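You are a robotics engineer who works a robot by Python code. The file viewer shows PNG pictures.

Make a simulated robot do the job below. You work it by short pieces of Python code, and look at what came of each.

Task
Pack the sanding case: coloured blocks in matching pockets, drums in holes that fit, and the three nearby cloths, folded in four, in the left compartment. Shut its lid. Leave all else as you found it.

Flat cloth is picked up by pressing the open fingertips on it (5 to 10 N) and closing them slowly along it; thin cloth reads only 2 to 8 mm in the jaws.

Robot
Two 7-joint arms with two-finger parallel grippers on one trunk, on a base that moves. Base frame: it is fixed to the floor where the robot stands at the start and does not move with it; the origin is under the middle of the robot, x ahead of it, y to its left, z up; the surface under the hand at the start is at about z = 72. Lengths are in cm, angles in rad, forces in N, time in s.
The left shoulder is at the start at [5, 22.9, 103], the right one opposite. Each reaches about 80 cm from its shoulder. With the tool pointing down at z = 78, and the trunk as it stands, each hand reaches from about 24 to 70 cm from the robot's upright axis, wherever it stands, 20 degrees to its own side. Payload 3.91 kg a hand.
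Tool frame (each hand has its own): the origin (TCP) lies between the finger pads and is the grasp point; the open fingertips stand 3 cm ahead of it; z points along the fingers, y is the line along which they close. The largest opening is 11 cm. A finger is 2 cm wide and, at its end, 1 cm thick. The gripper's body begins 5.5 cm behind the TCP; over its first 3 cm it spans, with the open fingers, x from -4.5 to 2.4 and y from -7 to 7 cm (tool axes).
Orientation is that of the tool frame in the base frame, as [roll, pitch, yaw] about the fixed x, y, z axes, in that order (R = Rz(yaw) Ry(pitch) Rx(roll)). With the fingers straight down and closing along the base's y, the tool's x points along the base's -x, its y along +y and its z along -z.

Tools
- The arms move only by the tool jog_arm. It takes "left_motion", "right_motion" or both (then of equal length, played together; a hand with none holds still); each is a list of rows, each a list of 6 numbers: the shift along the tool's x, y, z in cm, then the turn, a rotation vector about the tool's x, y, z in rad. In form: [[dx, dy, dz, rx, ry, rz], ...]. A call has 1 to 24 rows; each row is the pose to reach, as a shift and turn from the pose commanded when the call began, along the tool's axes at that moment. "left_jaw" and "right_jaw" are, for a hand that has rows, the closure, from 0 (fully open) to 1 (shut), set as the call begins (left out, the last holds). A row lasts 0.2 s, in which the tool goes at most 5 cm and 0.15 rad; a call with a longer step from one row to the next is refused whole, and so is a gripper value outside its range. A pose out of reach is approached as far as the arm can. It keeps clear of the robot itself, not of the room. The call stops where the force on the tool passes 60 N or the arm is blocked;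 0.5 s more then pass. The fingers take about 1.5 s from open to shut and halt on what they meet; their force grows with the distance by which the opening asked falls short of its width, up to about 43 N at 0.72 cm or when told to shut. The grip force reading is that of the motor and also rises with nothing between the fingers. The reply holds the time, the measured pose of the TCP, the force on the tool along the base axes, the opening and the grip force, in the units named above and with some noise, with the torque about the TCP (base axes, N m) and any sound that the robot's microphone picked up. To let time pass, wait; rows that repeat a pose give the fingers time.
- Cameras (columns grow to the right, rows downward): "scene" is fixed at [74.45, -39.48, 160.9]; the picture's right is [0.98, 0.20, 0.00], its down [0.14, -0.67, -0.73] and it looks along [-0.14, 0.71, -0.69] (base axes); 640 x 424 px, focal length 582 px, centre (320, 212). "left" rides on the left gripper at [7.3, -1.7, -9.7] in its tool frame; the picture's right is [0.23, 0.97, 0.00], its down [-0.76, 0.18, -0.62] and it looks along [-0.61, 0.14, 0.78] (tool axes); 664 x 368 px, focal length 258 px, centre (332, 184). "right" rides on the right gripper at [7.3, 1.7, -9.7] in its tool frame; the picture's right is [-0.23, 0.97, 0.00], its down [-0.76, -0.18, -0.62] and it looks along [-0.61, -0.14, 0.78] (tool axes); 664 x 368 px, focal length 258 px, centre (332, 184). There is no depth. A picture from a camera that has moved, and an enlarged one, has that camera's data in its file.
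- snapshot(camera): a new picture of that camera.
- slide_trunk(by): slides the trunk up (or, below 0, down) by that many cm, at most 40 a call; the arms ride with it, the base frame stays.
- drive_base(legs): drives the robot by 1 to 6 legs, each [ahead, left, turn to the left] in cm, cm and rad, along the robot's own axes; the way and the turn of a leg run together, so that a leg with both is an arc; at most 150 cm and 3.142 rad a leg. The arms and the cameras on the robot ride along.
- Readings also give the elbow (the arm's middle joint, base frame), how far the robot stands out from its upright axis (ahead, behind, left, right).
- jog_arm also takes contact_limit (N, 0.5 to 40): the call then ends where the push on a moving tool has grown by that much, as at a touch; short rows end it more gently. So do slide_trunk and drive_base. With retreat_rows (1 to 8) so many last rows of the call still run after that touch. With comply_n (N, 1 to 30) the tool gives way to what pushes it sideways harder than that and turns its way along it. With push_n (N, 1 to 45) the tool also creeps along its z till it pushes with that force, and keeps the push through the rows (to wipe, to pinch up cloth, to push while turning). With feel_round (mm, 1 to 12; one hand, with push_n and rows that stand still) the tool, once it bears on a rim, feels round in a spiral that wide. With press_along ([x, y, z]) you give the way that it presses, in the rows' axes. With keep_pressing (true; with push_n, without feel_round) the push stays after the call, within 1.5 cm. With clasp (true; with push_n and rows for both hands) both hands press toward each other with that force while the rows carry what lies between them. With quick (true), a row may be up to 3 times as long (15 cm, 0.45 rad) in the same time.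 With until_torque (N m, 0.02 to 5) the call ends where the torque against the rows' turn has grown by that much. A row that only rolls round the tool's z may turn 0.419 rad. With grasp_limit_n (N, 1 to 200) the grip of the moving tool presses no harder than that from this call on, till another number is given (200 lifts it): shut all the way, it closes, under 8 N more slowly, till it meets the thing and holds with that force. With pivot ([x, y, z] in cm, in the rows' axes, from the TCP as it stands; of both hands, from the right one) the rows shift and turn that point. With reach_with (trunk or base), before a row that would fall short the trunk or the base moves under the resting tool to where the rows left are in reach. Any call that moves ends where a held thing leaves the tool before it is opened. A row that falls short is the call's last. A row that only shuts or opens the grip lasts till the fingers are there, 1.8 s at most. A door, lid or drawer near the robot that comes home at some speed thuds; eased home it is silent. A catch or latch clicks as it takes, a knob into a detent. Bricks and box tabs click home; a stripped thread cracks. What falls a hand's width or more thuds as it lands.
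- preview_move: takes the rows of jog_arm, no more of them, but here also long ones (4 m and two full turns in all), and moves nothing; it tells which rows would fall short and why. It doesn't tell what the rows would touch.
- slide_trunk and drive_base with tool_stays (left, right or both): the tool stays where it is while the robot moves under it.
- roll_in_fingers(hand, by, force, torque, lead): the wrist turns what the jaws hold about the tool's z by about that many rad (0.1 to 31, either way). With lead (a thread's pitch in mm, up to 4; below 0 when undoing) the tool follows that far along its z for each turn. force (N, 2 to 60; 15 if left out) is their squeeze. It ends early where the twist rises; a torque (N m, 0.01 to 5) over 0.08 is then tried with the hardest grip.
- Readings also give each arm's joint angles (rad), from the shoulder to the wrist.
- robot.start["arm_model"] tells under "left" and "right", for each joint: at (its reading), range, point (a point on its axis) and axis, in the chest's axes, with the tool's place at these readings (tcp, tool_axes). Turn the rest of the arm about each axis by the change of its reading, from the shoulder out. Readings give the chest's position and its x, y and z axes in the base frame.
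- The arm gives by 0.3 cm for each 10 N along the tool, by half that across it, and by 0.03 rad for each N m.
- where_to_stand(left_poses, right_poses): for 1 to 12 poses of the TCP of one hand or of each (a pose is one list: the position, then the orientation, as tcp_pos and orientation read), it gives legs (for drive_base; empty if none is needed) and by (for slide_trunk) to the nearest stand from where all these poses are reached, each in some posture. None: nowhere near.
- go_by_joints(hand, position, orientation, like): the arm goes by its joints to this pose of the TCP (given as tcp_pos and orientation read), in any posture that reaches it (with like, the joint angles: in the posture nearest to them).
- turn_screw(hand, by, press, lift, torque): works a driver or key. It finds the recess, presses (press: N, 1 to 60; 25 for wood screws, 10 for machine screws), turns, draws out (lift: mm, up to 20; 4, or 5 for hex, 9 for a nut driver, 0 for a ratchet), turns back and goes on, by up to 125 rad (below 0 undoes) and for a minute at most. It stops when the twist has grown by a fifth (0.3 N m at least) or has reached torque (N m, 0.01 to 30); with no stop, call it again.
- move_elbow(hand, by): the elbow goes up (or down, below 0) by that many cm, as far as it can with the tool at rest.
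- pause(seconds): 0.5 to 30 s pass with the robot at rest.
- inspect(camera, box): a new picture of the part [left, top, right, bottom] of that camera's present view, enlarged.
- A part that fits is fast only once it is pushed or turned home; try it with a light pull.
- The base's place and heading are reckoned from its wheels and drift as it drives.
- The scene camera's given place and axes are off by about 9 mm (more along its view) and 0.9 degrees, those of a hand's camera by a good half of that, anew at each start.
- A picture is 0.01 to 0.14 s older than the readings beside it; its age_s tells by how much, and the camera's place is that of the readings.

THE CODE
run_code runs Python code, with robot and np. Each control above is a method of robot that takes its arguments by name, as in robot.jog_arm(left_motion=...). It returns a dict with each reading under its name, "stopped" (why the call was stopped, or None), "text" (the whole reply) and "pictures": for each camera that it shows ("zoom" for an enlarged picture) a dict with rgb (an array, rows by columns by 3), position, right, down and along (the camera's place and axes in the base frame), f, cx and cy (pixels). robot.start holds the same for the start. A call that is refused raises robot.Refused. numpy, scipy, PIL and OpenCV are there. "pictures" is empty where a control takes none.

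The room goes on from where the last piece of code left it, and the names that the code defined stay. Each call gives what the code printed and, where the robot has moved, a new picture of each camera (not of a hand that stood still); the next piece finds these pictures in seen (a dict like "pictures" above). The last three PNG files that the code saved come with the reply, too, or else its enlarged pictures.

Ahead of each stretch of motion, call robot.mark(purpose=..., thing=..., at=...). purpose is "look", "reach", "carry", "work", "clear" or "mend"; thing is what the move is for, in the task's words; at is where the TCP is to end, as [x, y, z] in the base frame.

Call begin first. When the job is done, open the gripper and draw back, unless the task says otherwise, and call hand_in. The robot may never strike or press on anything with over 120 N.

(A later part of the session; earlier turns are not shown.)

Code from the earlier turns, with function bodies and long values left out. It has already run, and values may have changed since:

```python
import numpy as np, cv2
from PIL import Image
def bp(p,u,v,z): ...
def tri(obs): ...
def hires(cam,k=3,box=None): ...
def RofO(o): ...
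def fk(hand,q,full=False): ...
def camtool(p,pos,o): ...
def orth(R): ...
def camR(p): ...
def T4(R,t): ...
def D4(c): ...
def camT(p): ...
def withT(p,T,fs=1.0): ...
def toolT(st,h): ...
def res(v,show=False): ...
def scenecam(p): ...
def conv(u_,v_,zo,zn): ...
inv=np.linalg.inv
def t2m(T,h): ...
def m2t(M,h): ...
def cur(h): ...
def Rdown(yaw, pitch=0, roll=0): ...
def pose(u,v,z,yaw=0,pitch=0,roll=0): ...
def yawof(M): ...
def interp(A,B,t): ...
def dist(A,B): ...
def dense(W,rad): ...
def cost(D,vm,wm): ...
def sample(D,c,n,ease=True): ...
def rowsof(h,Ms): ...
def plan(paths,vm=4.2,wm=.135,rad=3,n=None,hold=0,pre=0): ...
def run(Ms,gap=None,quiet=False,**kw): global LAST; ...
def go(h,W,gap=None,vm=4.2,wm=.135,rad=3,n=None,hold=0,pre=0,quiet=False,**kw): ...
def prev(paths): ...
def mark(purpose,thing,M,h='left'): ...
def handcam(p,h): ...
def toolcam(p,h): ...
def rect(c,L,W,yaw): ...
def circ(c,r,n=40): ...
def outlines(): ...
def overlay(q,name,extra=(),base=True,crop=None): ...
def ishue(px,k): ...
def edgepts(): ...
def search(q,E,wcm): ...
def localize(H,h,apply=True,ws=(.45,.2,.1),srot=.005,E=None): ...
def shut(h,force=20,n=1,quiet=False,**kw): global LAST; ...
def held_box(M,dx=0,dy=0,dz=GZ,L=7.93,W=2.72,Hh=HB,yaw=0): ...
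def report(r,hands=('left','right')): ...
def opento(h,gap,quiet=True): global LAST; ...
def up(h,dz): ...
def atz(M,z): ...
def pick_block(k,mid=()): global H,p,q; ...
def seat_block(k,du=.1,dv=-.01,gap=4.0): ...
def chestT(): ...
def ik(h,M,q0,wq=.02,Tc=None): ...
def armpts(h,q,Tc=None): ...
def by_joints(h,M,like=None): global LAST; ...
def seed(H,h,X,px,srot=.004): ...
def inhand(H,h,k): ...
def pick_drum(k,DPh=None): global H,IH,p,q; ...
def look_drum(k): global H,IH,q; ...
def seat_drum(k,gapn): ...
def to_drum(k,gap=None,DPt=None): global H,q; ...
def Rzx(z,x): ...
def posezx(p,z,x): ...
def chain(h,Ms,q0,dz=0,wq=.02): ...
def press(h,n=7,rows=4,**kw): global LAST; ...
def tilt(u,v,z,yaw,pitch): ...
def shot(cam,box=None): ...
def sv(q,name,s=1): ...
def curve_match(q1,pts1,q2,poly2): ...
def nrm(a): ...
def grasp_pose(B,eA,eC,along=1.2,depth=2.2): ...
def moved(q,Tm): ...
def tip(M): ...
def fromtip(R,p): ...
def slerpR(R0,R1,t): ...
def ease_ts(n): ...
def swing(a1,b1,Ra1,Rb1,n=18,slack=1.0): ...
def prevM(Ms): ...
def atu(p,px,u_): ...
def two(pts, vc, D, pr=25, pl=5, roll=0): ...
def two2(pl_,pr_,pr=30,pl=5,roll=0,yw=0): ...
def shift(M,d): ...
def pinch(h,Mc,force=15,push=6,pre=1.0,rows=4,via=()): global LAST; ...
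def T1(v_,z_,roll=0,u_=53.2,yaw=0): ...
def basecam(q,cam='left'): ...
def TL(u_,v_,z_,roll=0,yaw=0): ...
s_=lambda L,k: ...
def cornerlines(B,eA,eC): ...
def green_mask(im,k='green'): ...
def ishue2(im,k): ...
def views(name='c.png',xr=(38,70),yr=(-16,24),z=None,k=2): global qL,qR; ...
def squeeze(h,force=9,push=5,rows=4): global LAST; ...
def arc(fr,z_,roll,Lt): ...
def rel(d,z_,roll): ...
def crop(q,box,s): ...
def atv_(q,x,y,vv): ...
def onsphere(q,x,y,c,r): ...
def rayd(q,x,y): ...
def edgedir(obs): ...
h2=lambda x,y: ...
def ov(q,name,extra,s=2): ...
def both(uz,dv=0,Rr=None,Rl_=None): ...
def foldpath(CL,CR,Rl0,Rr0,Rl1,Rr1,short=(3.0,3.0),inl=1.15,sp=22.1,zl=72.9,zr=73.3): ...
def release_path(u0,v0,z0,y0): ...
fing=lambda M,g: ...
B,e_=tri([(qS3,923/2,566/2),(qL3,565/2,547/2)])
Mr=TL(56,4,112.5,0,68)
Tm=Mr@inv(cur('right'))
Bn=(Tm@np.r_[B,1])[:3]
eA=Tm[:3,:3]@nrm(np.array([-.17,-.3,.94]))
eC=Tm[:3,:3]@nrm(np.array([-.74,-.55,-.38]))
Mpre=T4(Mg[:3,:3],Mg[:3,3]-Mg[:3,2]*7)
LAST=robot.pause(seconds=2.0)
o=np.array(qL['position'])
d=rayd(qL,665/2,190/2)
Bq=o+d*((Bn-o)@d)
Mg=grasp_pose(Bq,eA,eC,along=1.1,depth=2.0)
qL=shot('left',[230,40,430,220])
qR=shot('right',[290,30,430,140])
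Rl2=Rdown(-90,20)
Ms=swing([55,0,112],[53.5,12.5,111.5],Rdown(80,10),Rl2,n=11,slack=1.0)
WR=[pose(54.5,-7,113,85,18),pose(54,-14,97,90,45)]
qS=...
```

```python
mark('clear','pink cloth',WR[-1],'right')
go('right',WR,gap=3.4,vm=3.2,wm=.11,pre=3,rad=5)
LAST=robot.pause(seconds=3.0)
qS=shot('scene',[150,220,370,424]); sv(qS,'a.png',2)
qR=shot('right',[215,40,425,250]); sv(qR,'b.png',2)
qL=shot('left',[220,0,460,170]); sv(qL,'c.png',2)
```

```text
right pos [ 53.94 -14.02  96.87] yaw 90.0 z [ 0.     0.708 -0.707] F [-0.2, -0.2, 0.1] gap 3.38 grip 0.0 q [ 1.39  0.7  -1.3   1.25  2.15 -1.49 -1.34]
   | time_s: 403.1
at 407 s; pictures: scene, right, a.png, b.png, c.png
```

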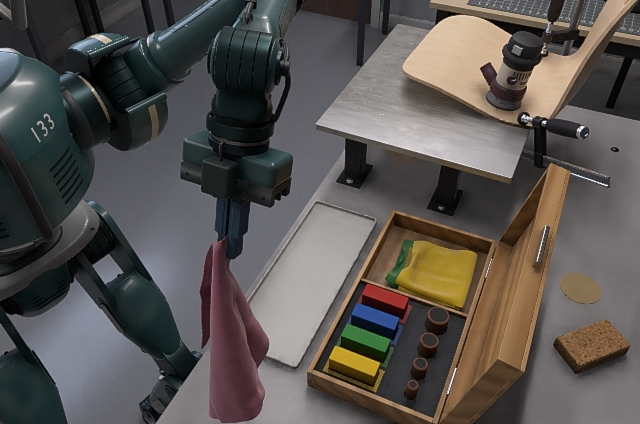

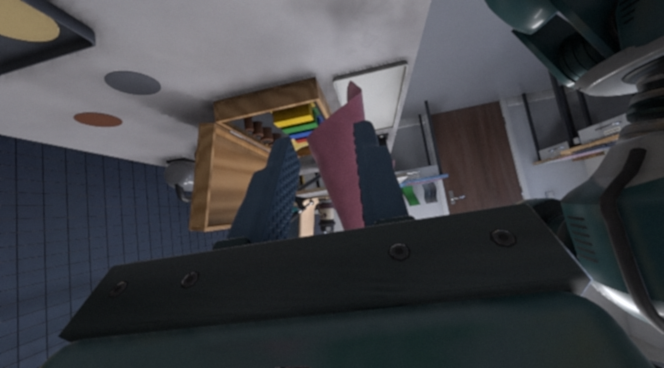

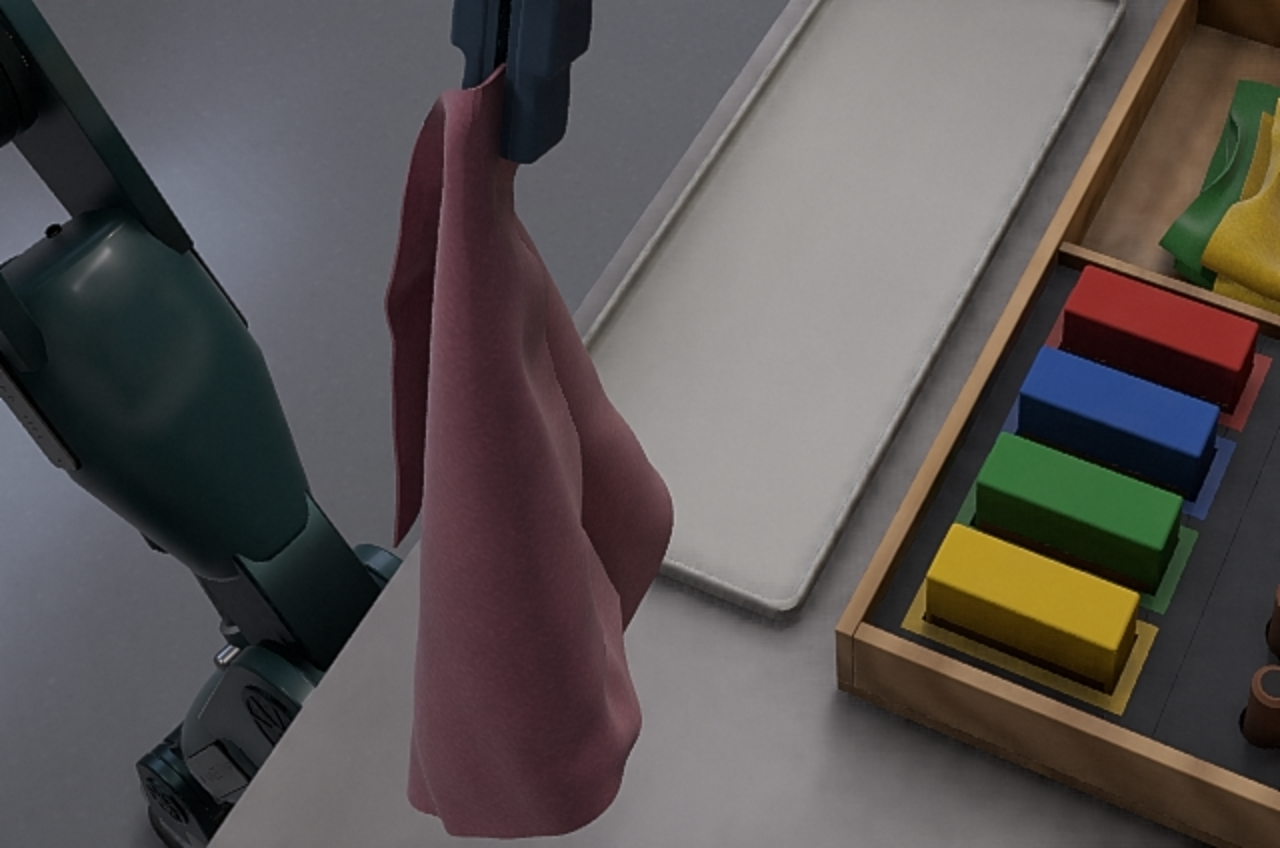

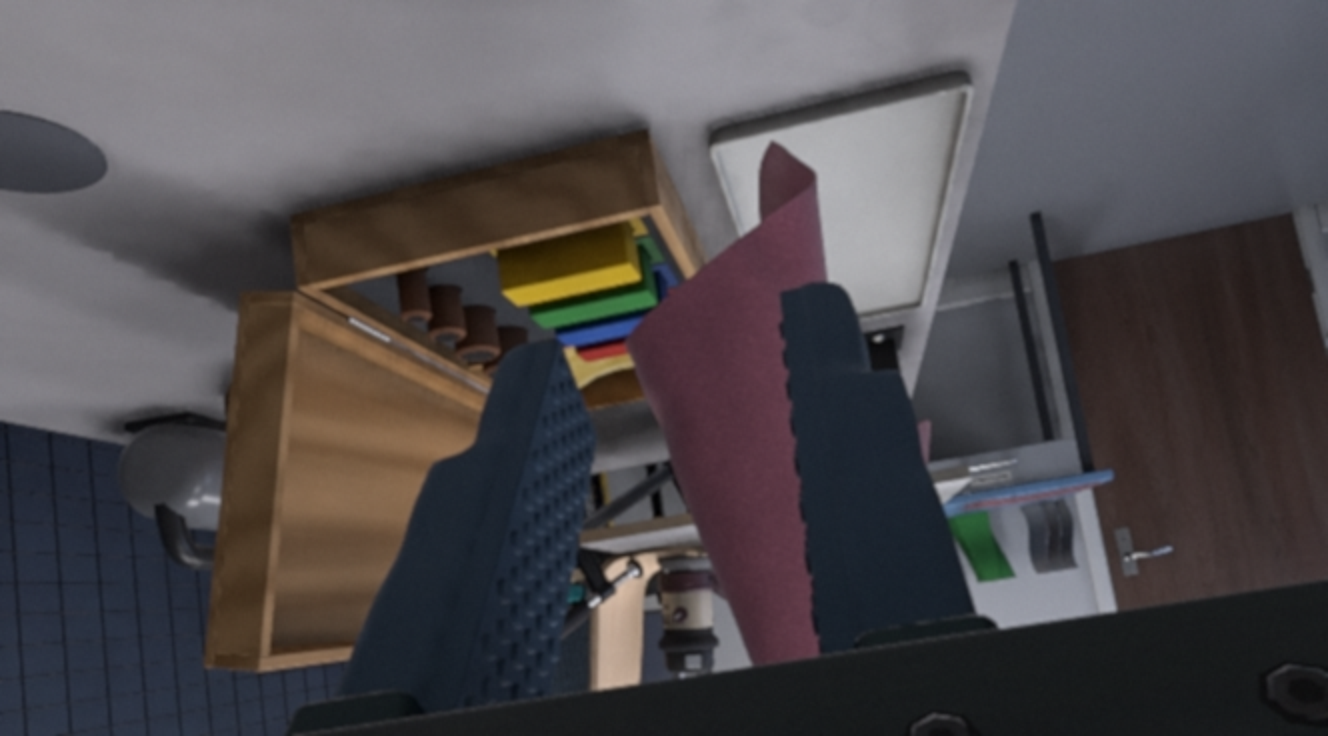

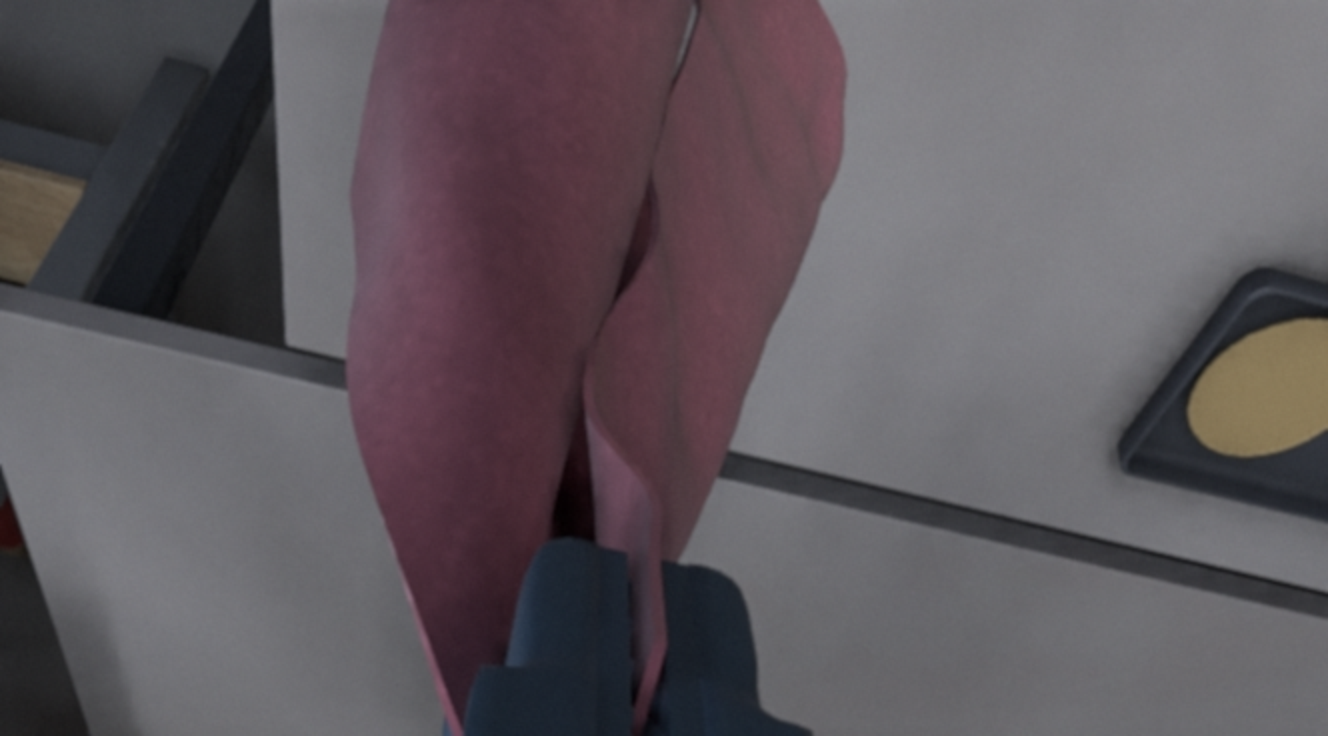

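```python
qS3=shot('scene',[180,300,240,370]); sv(qS3,'a.png',2)
qR3=shot('right',[350,130,420,190]); sv(qR3,'b.png',2)
print(tri([(qS,397/2,547/2),(qR,928/2,421/2)]))
print(tip(cur('left')))
```

```text
(array([48.33 ,  8.85 , 92.505]), [0.21806974222059244, 0.21806974222060016])
[ 53.446  12.482 111.492]
at 407 s; pictures: a.png, b.png
```

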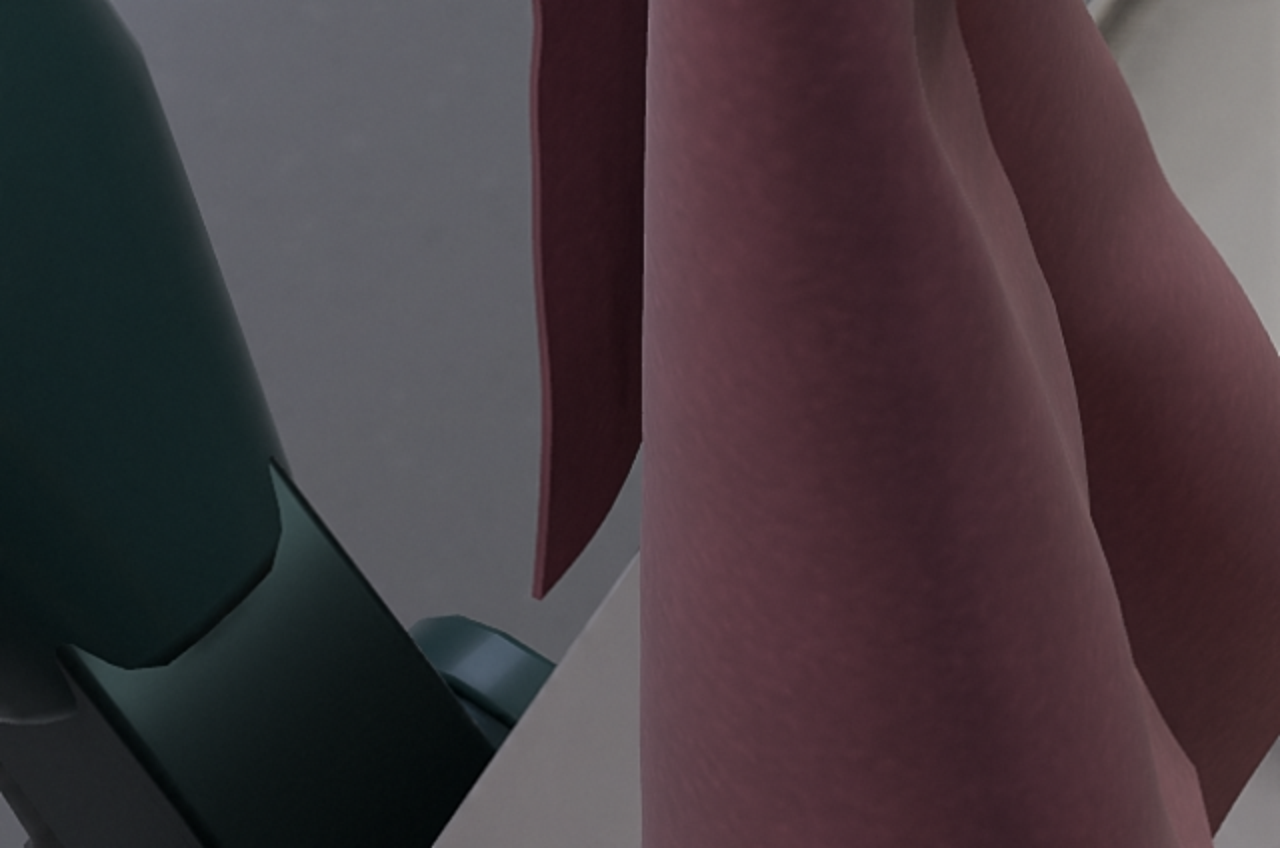

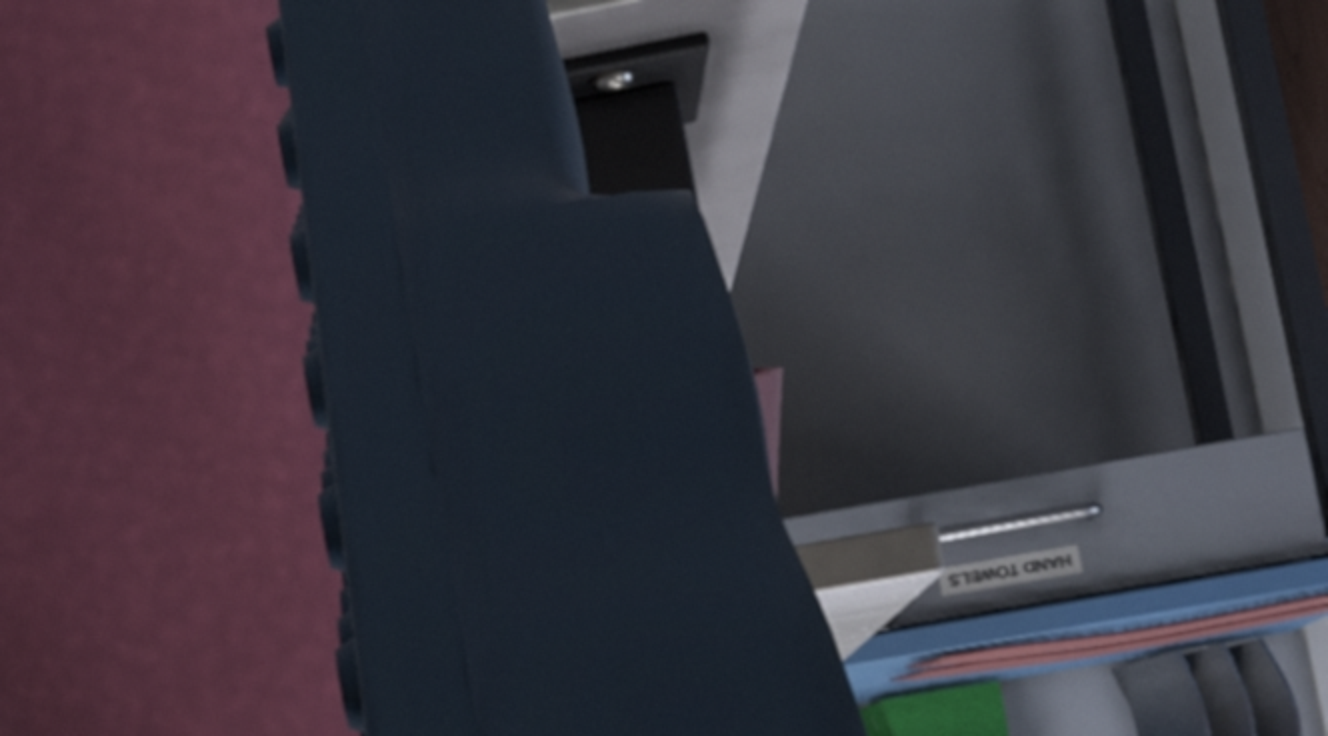

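```python
B,e_=tri([(qS3,538/2,599/2),(qR3,783/2,368/2)]);print(B,e_)
eA,_=edgedir([(qS3,h2(538,599),h2(546,400)),(qR3,h2(783,368),h2(779,495))]);print(eA,_)
eC,_=edgedir([(qS3,h2(538,599),h2(600,525)),(qR3,h2(783,368),h2(753,373))]);print(eC,_,eA@eC)
for z_ in (92.5,91,89.5): print(np.round(bp(qS3,538/2,599/2,z_),1),np.round(bp(qS3,640/2,445/2,z_-.5),1),np.round(bp(qS3,600/2,525/2,z_-.3),1))
print(np.round(qR3['position'],1))
```

```text
[48.266  9.136 92.468] [0.09750213444442273, 0.09750213444441969]
[ 0.22 -0.05  0.97] [1.38 0.32]
[ 0.01  0.98 -0.18] [1.21 0.74] -0.22139999999999999
[48.4  9.1 92.5] [48.1 11.6 92. ] [48.4 10.4 92.2]
[47.7  9.8 91. ] [47.4 12.4 90.5] [47.6 11.1 90.7]
[46.9 10.6 89.5] [46.7 13.1 89. ] [46.9 11.9 89.2]
[ 52.  -25.9  98.7]
at 407 s; pictures: none, as the robot has not moved
```

```python
eA=nrm(np.array([.2,.05,.97])); eC=nrm(np.array([.2,.96,-.14]))
Mg=grasp_pose(B,eA,eC,along=1.15,depth=2.1); print(np.round(Mg,2))
Mpre=T4(Mg[:3,:3],Mg[:3,3]-Mg[:3,2]*7.5-np.array([.3,0,0]))
chain('right',[Mpre,Mg],LAST['right_joint angles'])
Ms=plan({'right':[Mpre]},vm=2.6,wm=.11); prevM(Ms)
mark('reach','pink cloth',Mg,'right')
run(Ms,gap={'right':2.6})
qR=shot('right',[230,40,430,220]); ov(qR,'b.png',cornerlines(B,eA,eC))
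qS=shot('scene',[150,300,270,400]); ov(qS,'a.png',cornerlines(B,eA,eC))
```

```text
[[-0.21 -0.96  0.2  48.33]
 [-0.1   0.23  0.97  8.38]
 [-0.97  0.19 -0.14 93.71]
 [ 0.    0.    0.    1.  ]]
   [47.  1. 95.] q [ 0.9   0.82 -1.17  1.84  2.48 -0.77 -1.23] err 0.00 elbow [ 16. -33.  98.]
   [48.  8. 94.] q [ 0.96  0.64 -1.28  1.8   2.38 -0.61 -1.15] err 0.00 elbow [ 21. -30.  97.]
every row is in reach
right pos [46.56  1.13 94.89] yaw 76.3 z [ 0.208  0.968 -0.14 ] F [0.1, -0.6, 0.3] gap 2.63 grip 0.1 q [ 0.89  0.82 -1.14  1.84  2.45 -0.77 -1.2 ]
   | time_s: 409.2
at 409 s; pictures: scene, right, b.png, a.png
```

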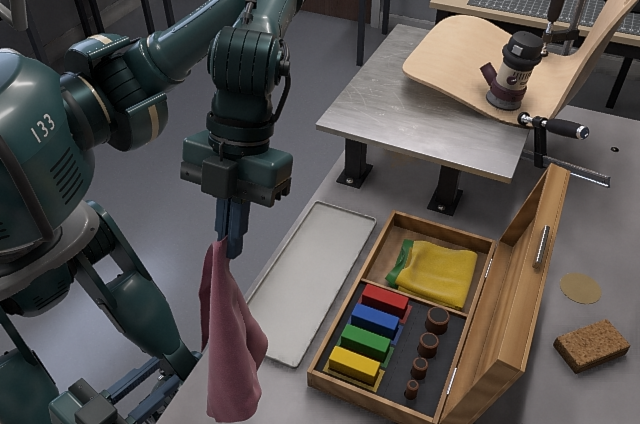

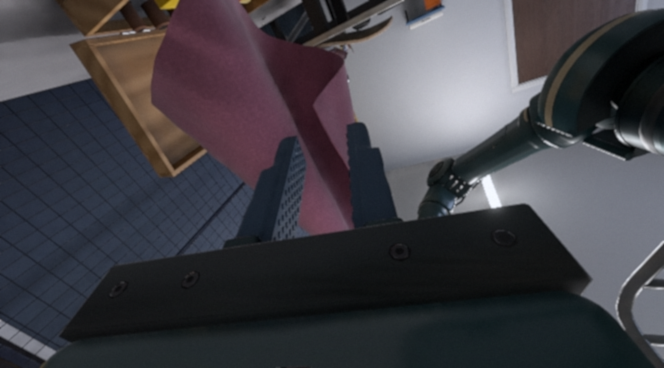

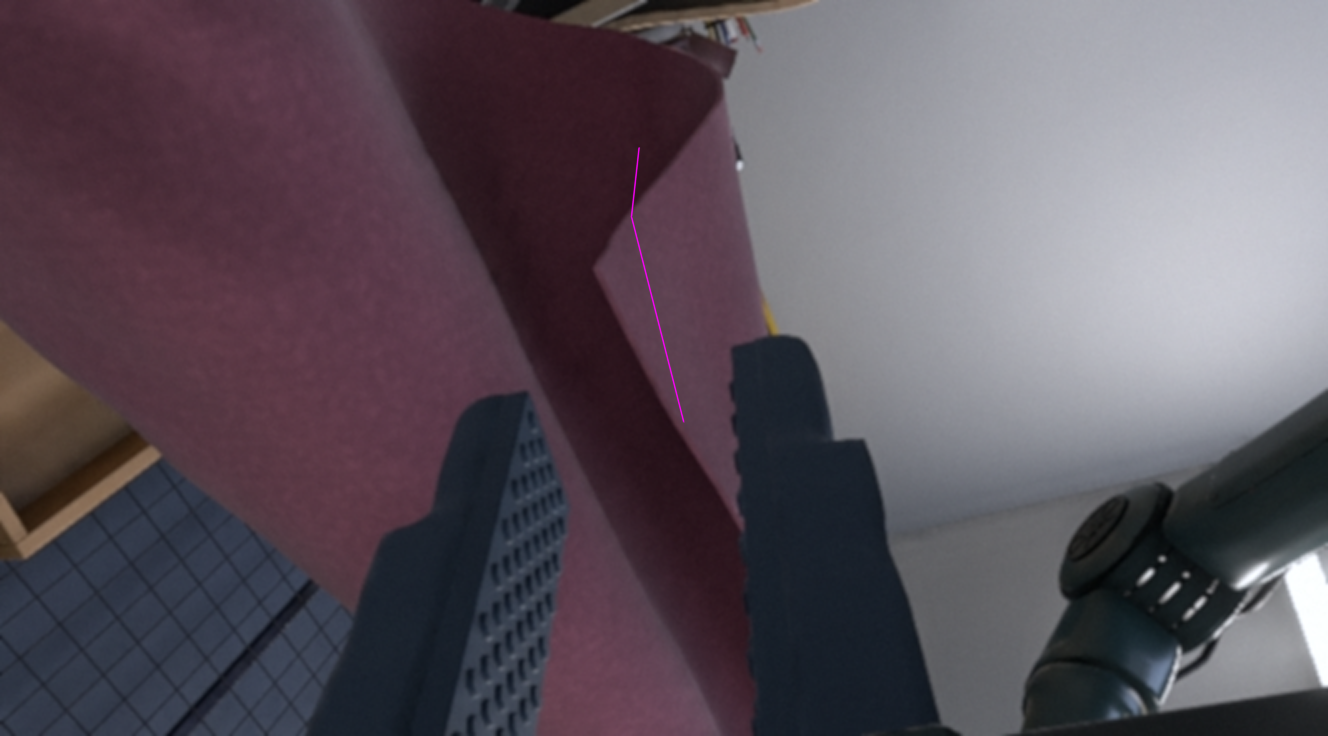

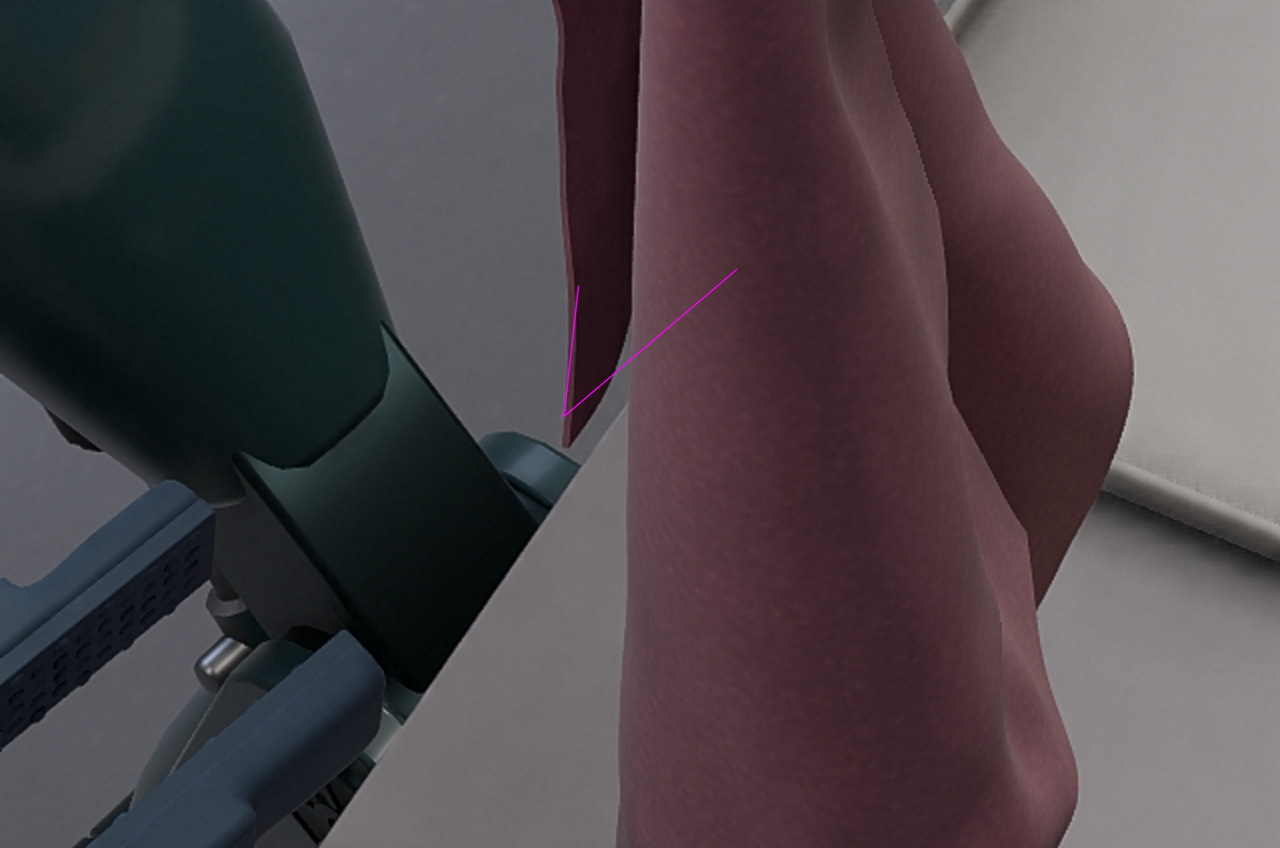

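```python
B,e_=tri([(qS,568/2,446/2),(qR,595/2,268/2)]);print(B,e_)
eA,_=edgedir([(qS,h2(568,446),h2(571,300)),(qR,h2(595,268),h2(665,395))]);print(eA,_)
eC,_=edgedir([(qS,h2(568,446),h2(608,378)),(qR,h2(595,268),h2(640,200))]);print(eC,_,eA@eC)
print(LAST['right_elbow'] if 'right_elbow' in LAST else [k for k in LAST.keys()])
ims=[]
for i in range(3):
    LAST=robot.pause(seconds=.5)
    qR=shot('right',[280,70,380,170]);qS=shot('scene',[185,325,225,365])
    ims.append(np.vstack([qR['rgb'][:,148:516],qS['rgb'][28:396,136:504]]))
Image.fromarray(np.hstack(ims)).save('a.png')
```

```text
[48.922  8.437 92.944] [0.05491210530015741, 0.05491210530018135]
[0.04 0.23 0.97] [1.23 0.69]
[-0.15  0.97 -0.17] [1.34 0.44] 0.05220000000000001
[9.49, -35.9, 97.62]
at 411 s; pictures: scene, a.png
```

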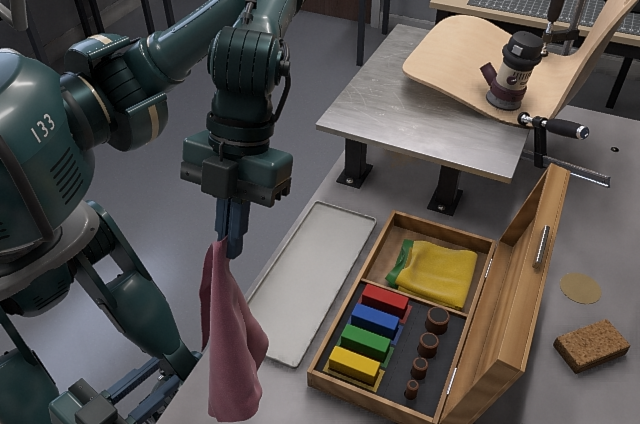

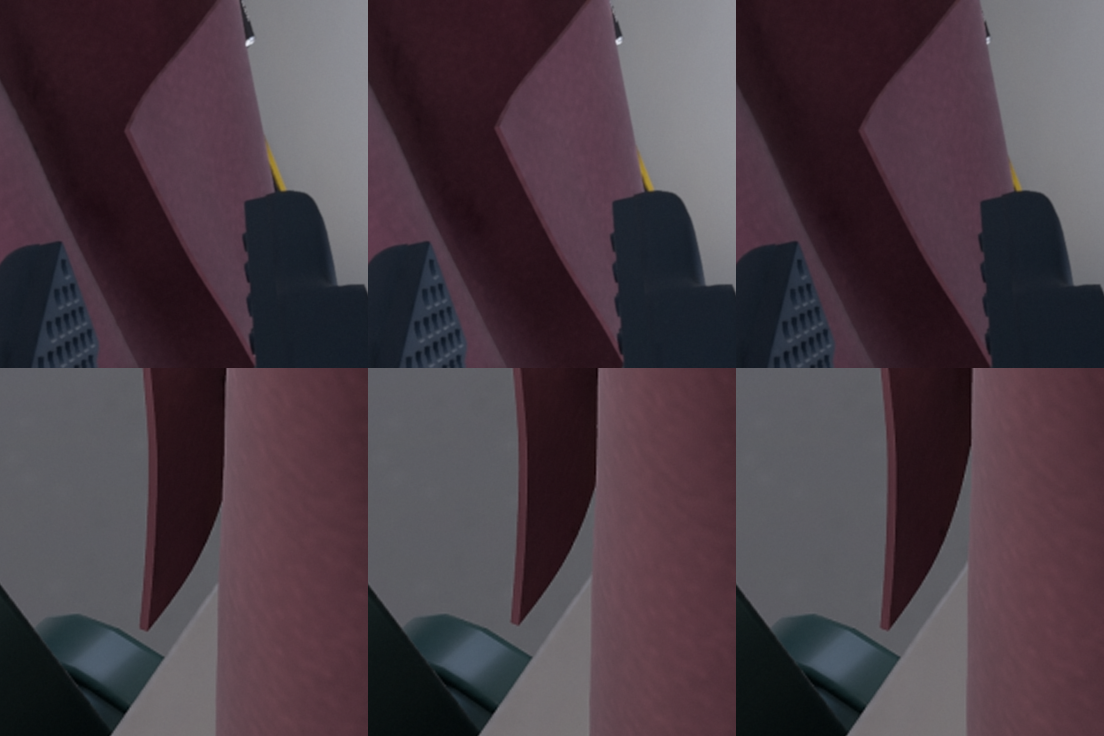

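```python
B,e_=tri([(qS,285,289),(qR,273,130)]);print(B,e_)
eA=nrm(np.array([.05,.2,.97])); eC=nrm(np.array([.04,.98,-.17]))
Mg=shift(grasp_pose(B,eA,eC,along=1.15,depth=2.15),[-.2,0,0])
Mpre=T4(Mg[:3,:3],Mg[:3,3]-Mg[:3,2]*3.5)
go('right',[Mpre,Mg],gap=2.1,vm=1.4,wm=.06,rad=1)
qR=shot('right',[230,40,430,220]); ov(qR,'b.png',cornerlines(B,eA,eC))
qS=shot('scene',[150,300,270,400]); ov(qS,'a.png',cornerlines(B,eA,eC))
```

```text
[48.901  8.502 92.928] [0.04707119323384229, 0.047071193233864224]
right pos [48.74  7.88 94.23] yaw 87.6 z [ 0.035  0.985 -0.167] F [-0.1, -0.5, -0.2] gap 2.29 grip 0.0 q [ 0.96  0.56 -1.19  1.66  2.37 -0.88 -1.31]
   | time_s: 412.9
at 414 s; pictures: scene, right, b.png, a.png
```

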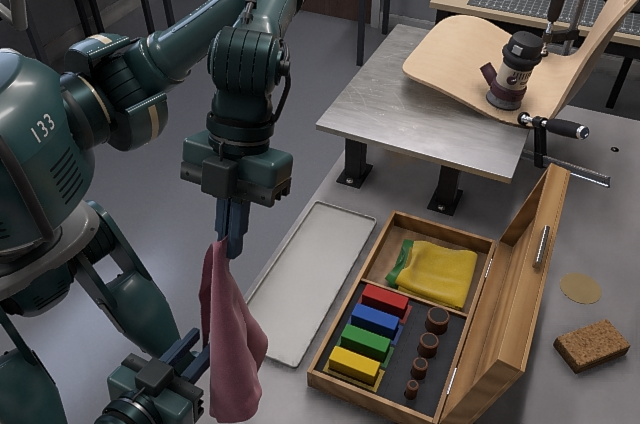

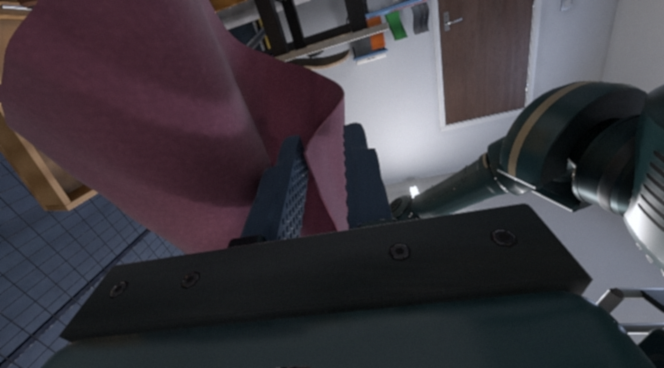

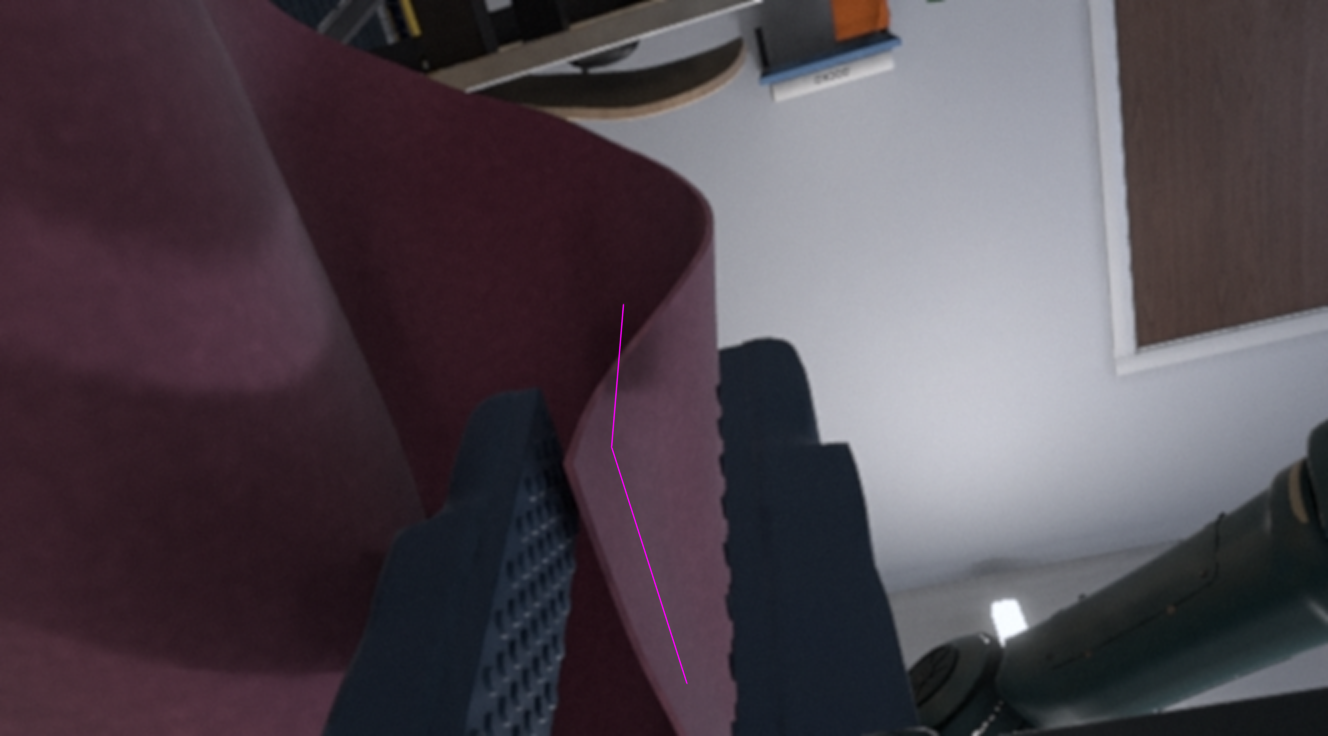

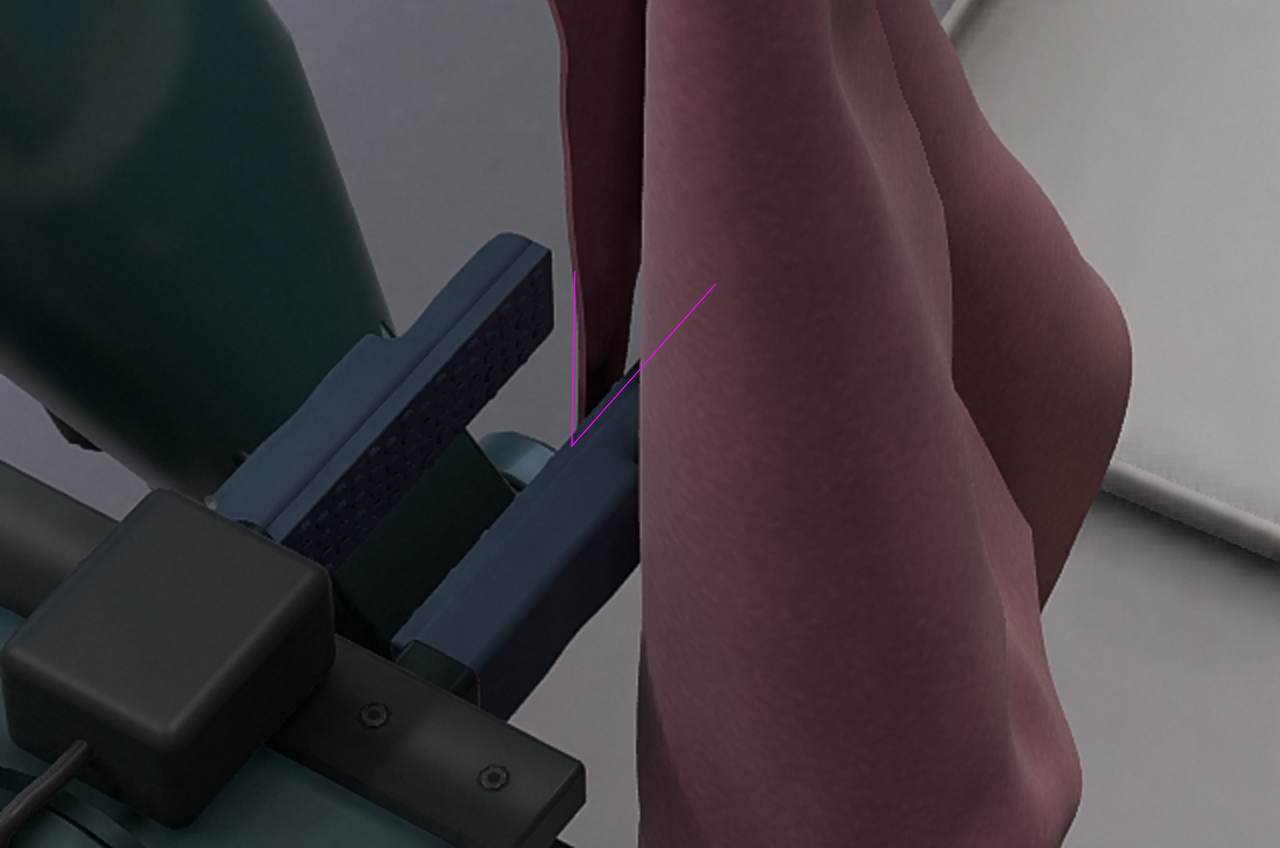

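```python
shut('right',16)
LAST=robot.pause(seconds=.5); report(LAST,['right'])
RR=Rdown(90,8,-8); Rl=Rdown(-90,5,4)
Ms=swing([60,-7.2,99.8],[60,14.8,99.8],RR,Rl,n=20,slack=1.0)
chain('right',Ms['right'][4::5],LAST['right_joint angles']);chain('left',Ms['left'][4::5],LAST['left_joint angles'])
prevM(Ms)
qR=shot('right',[230,40,430,220]); sv(qR,'b.png',2)
```

```text
right pos [48.74  7.85 94.23] yaw 87.5 z [ 0.036  0.985 -0.167] F [0.1, -0.4, 0.0] gap 0.18 grip 27.0 q [ 0.96  0.56 -1.19  1.66  2.37 -0.88 -1.31]
   | time_s: 415.1
right pos [48.74  7.85 94.23] yaw 87.5 z [ 0.036  0.985 -0.167] F [0.1, -0.5, -0.1] gap 0.18 grip 17.4 q [ 0.96  0.56 -1.19  1.66  2.37 -0.88 -1.31]
   | time_s: 415.6
   [51.  3. 95.] q [ 1.19  0.62 -1.28  1.63  2.21 -1.   -1.14] err 0.00 elbow [ 24. -30. 102.]
   [54. -2. 97.] q [ 1.43  0.6  -1.38  1.55  2.04 -1.18 -1.01] err 0.00 elbow [ 26. -30. 108.]
   [ 57.  -5. 100.] q [ 1.63  0.51 -1.48  1.41  1.88 -1.37 -0.96] err 0.00 elbow [ 28. -28. 113.]
   [ 60.  -8. 103.] q [ 1.77  0.38 -1.56  1.26  1.76 -1.51 -0.98] err 0.00 elbow [ 30. -25. 117.]
   [ 55.  15. 113.] q [ 2.34  0.64 -1.98  1.66  2.26 -1.35 -0.37] err 0.00 elbow [ 43.  47. 129.]
   [ 57.  15. 110.] q [ 2.31  0.62 -2.03  1.64  2.2  -1.35 -0.39] err 0.00 elbow [ 44.  46. 128.]
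   [ 59.  16. 107.] q [ 2.26  0.59 -2.08  1.63  2.14 -1.32 -0.4 ] err 0.00 elbow [ 45.  45. 127.]
   [ 60.  15. 103.] q [ 2.2   0.53 -2.12  1.61  2.08 -1.28 -0.38] err 0.00 elbow [ 46.  43. 127.]
every row is in reach
at 416 s; pictures: scene, right, b.png
```

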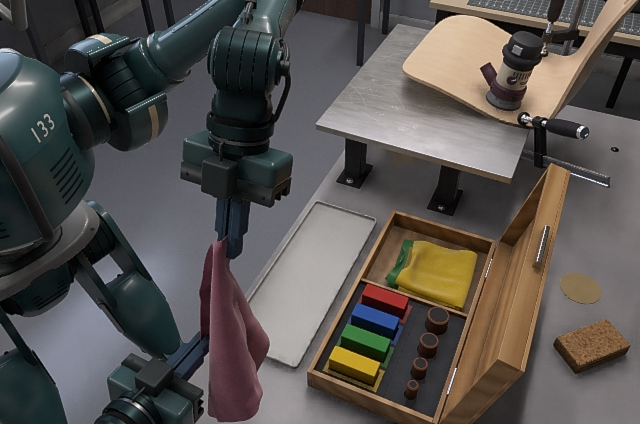

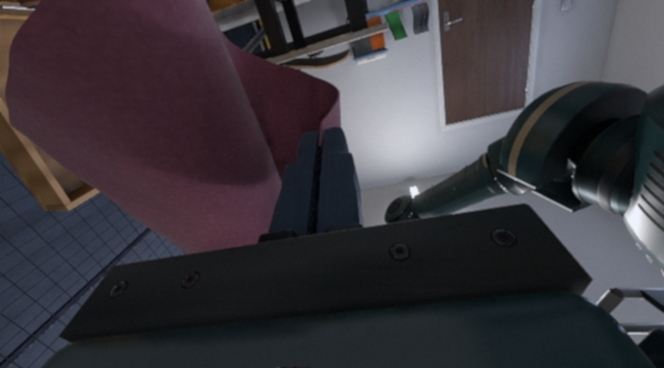

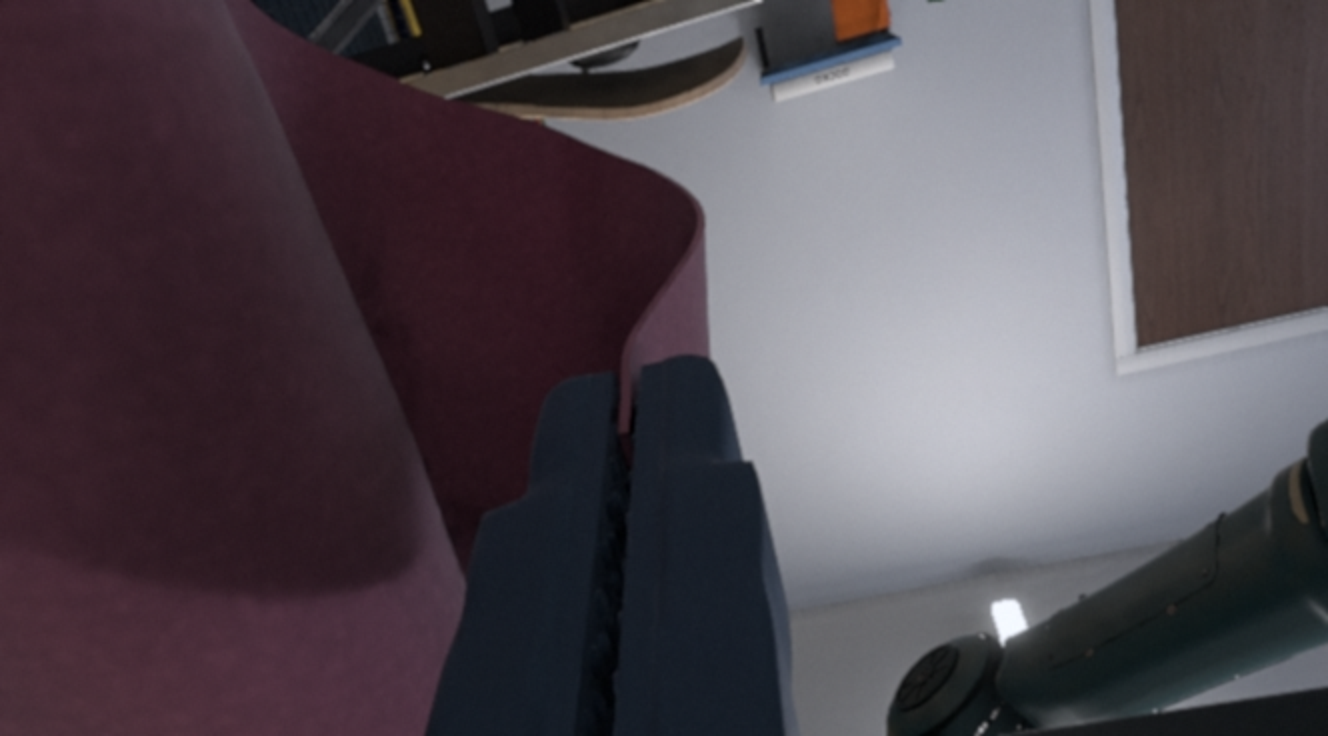

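```python
Ms=swing([60,-6.6,99.8],[60,14.6,99.8],RR,Rl,n=20,slack=1.0)
mark('work','pink cloth',Ms['right'][-1],'right')
run(Ms)
LAST=robot.pause(seconds=1.0); report(LAST)
qS=shot('scene',[150,220,400,424]); sv(qS,'a.png',2)
qL=handcam(hires('left',2),'left'); sv(qL,'b.png')
qR=handcam(hires('right',2),'right'); sv(qR,'c.png')
```

```text
right pos [ 59.56  -7.03 102.68] yaw 88.7 z [ 0.135  0.14  -0.981] F [0.1, 0.0, -0.4] gap 0.18 grip 17.0 q [ 1.77  0.37 -1.57  1.26  1.77 -1.5  -0.96]
left pos [ 59.82  14.78 102.74] yaw -90.2 z [ 0.07  -0.088 -0.994] F [-1.5, -0.5, -1.5] gap 0.21 grip 15.2 q [ 2.19  0.52 -2.12  1.61  2.08 -1.27 -0.39]
   | time_s: 420.0
left pos [ 59.82  14.82 102.78] yaw -90.1 z [ 0.07  -0.09  -0.993] F [-1.1, -0.6, -1.4] gap 0.21 grip 15.1 q [ 2.2   0.52 -2.12  1.61  2.08 -1.27 -0.39]
right pos [ 59.54  -7.02 102.69] yaw 88.7 z [ 0.135  0.142 -0.981] F [0.0, -0.1, -0.4] gap 0.18 grip 16.9 q [ 1.77  0.37 -1.57  1.26  1.77 -1.5  -0.96]
   | time_s: 421.0
at 422 s; pictures: scene, right, left, a.png, b.png, c.png
```

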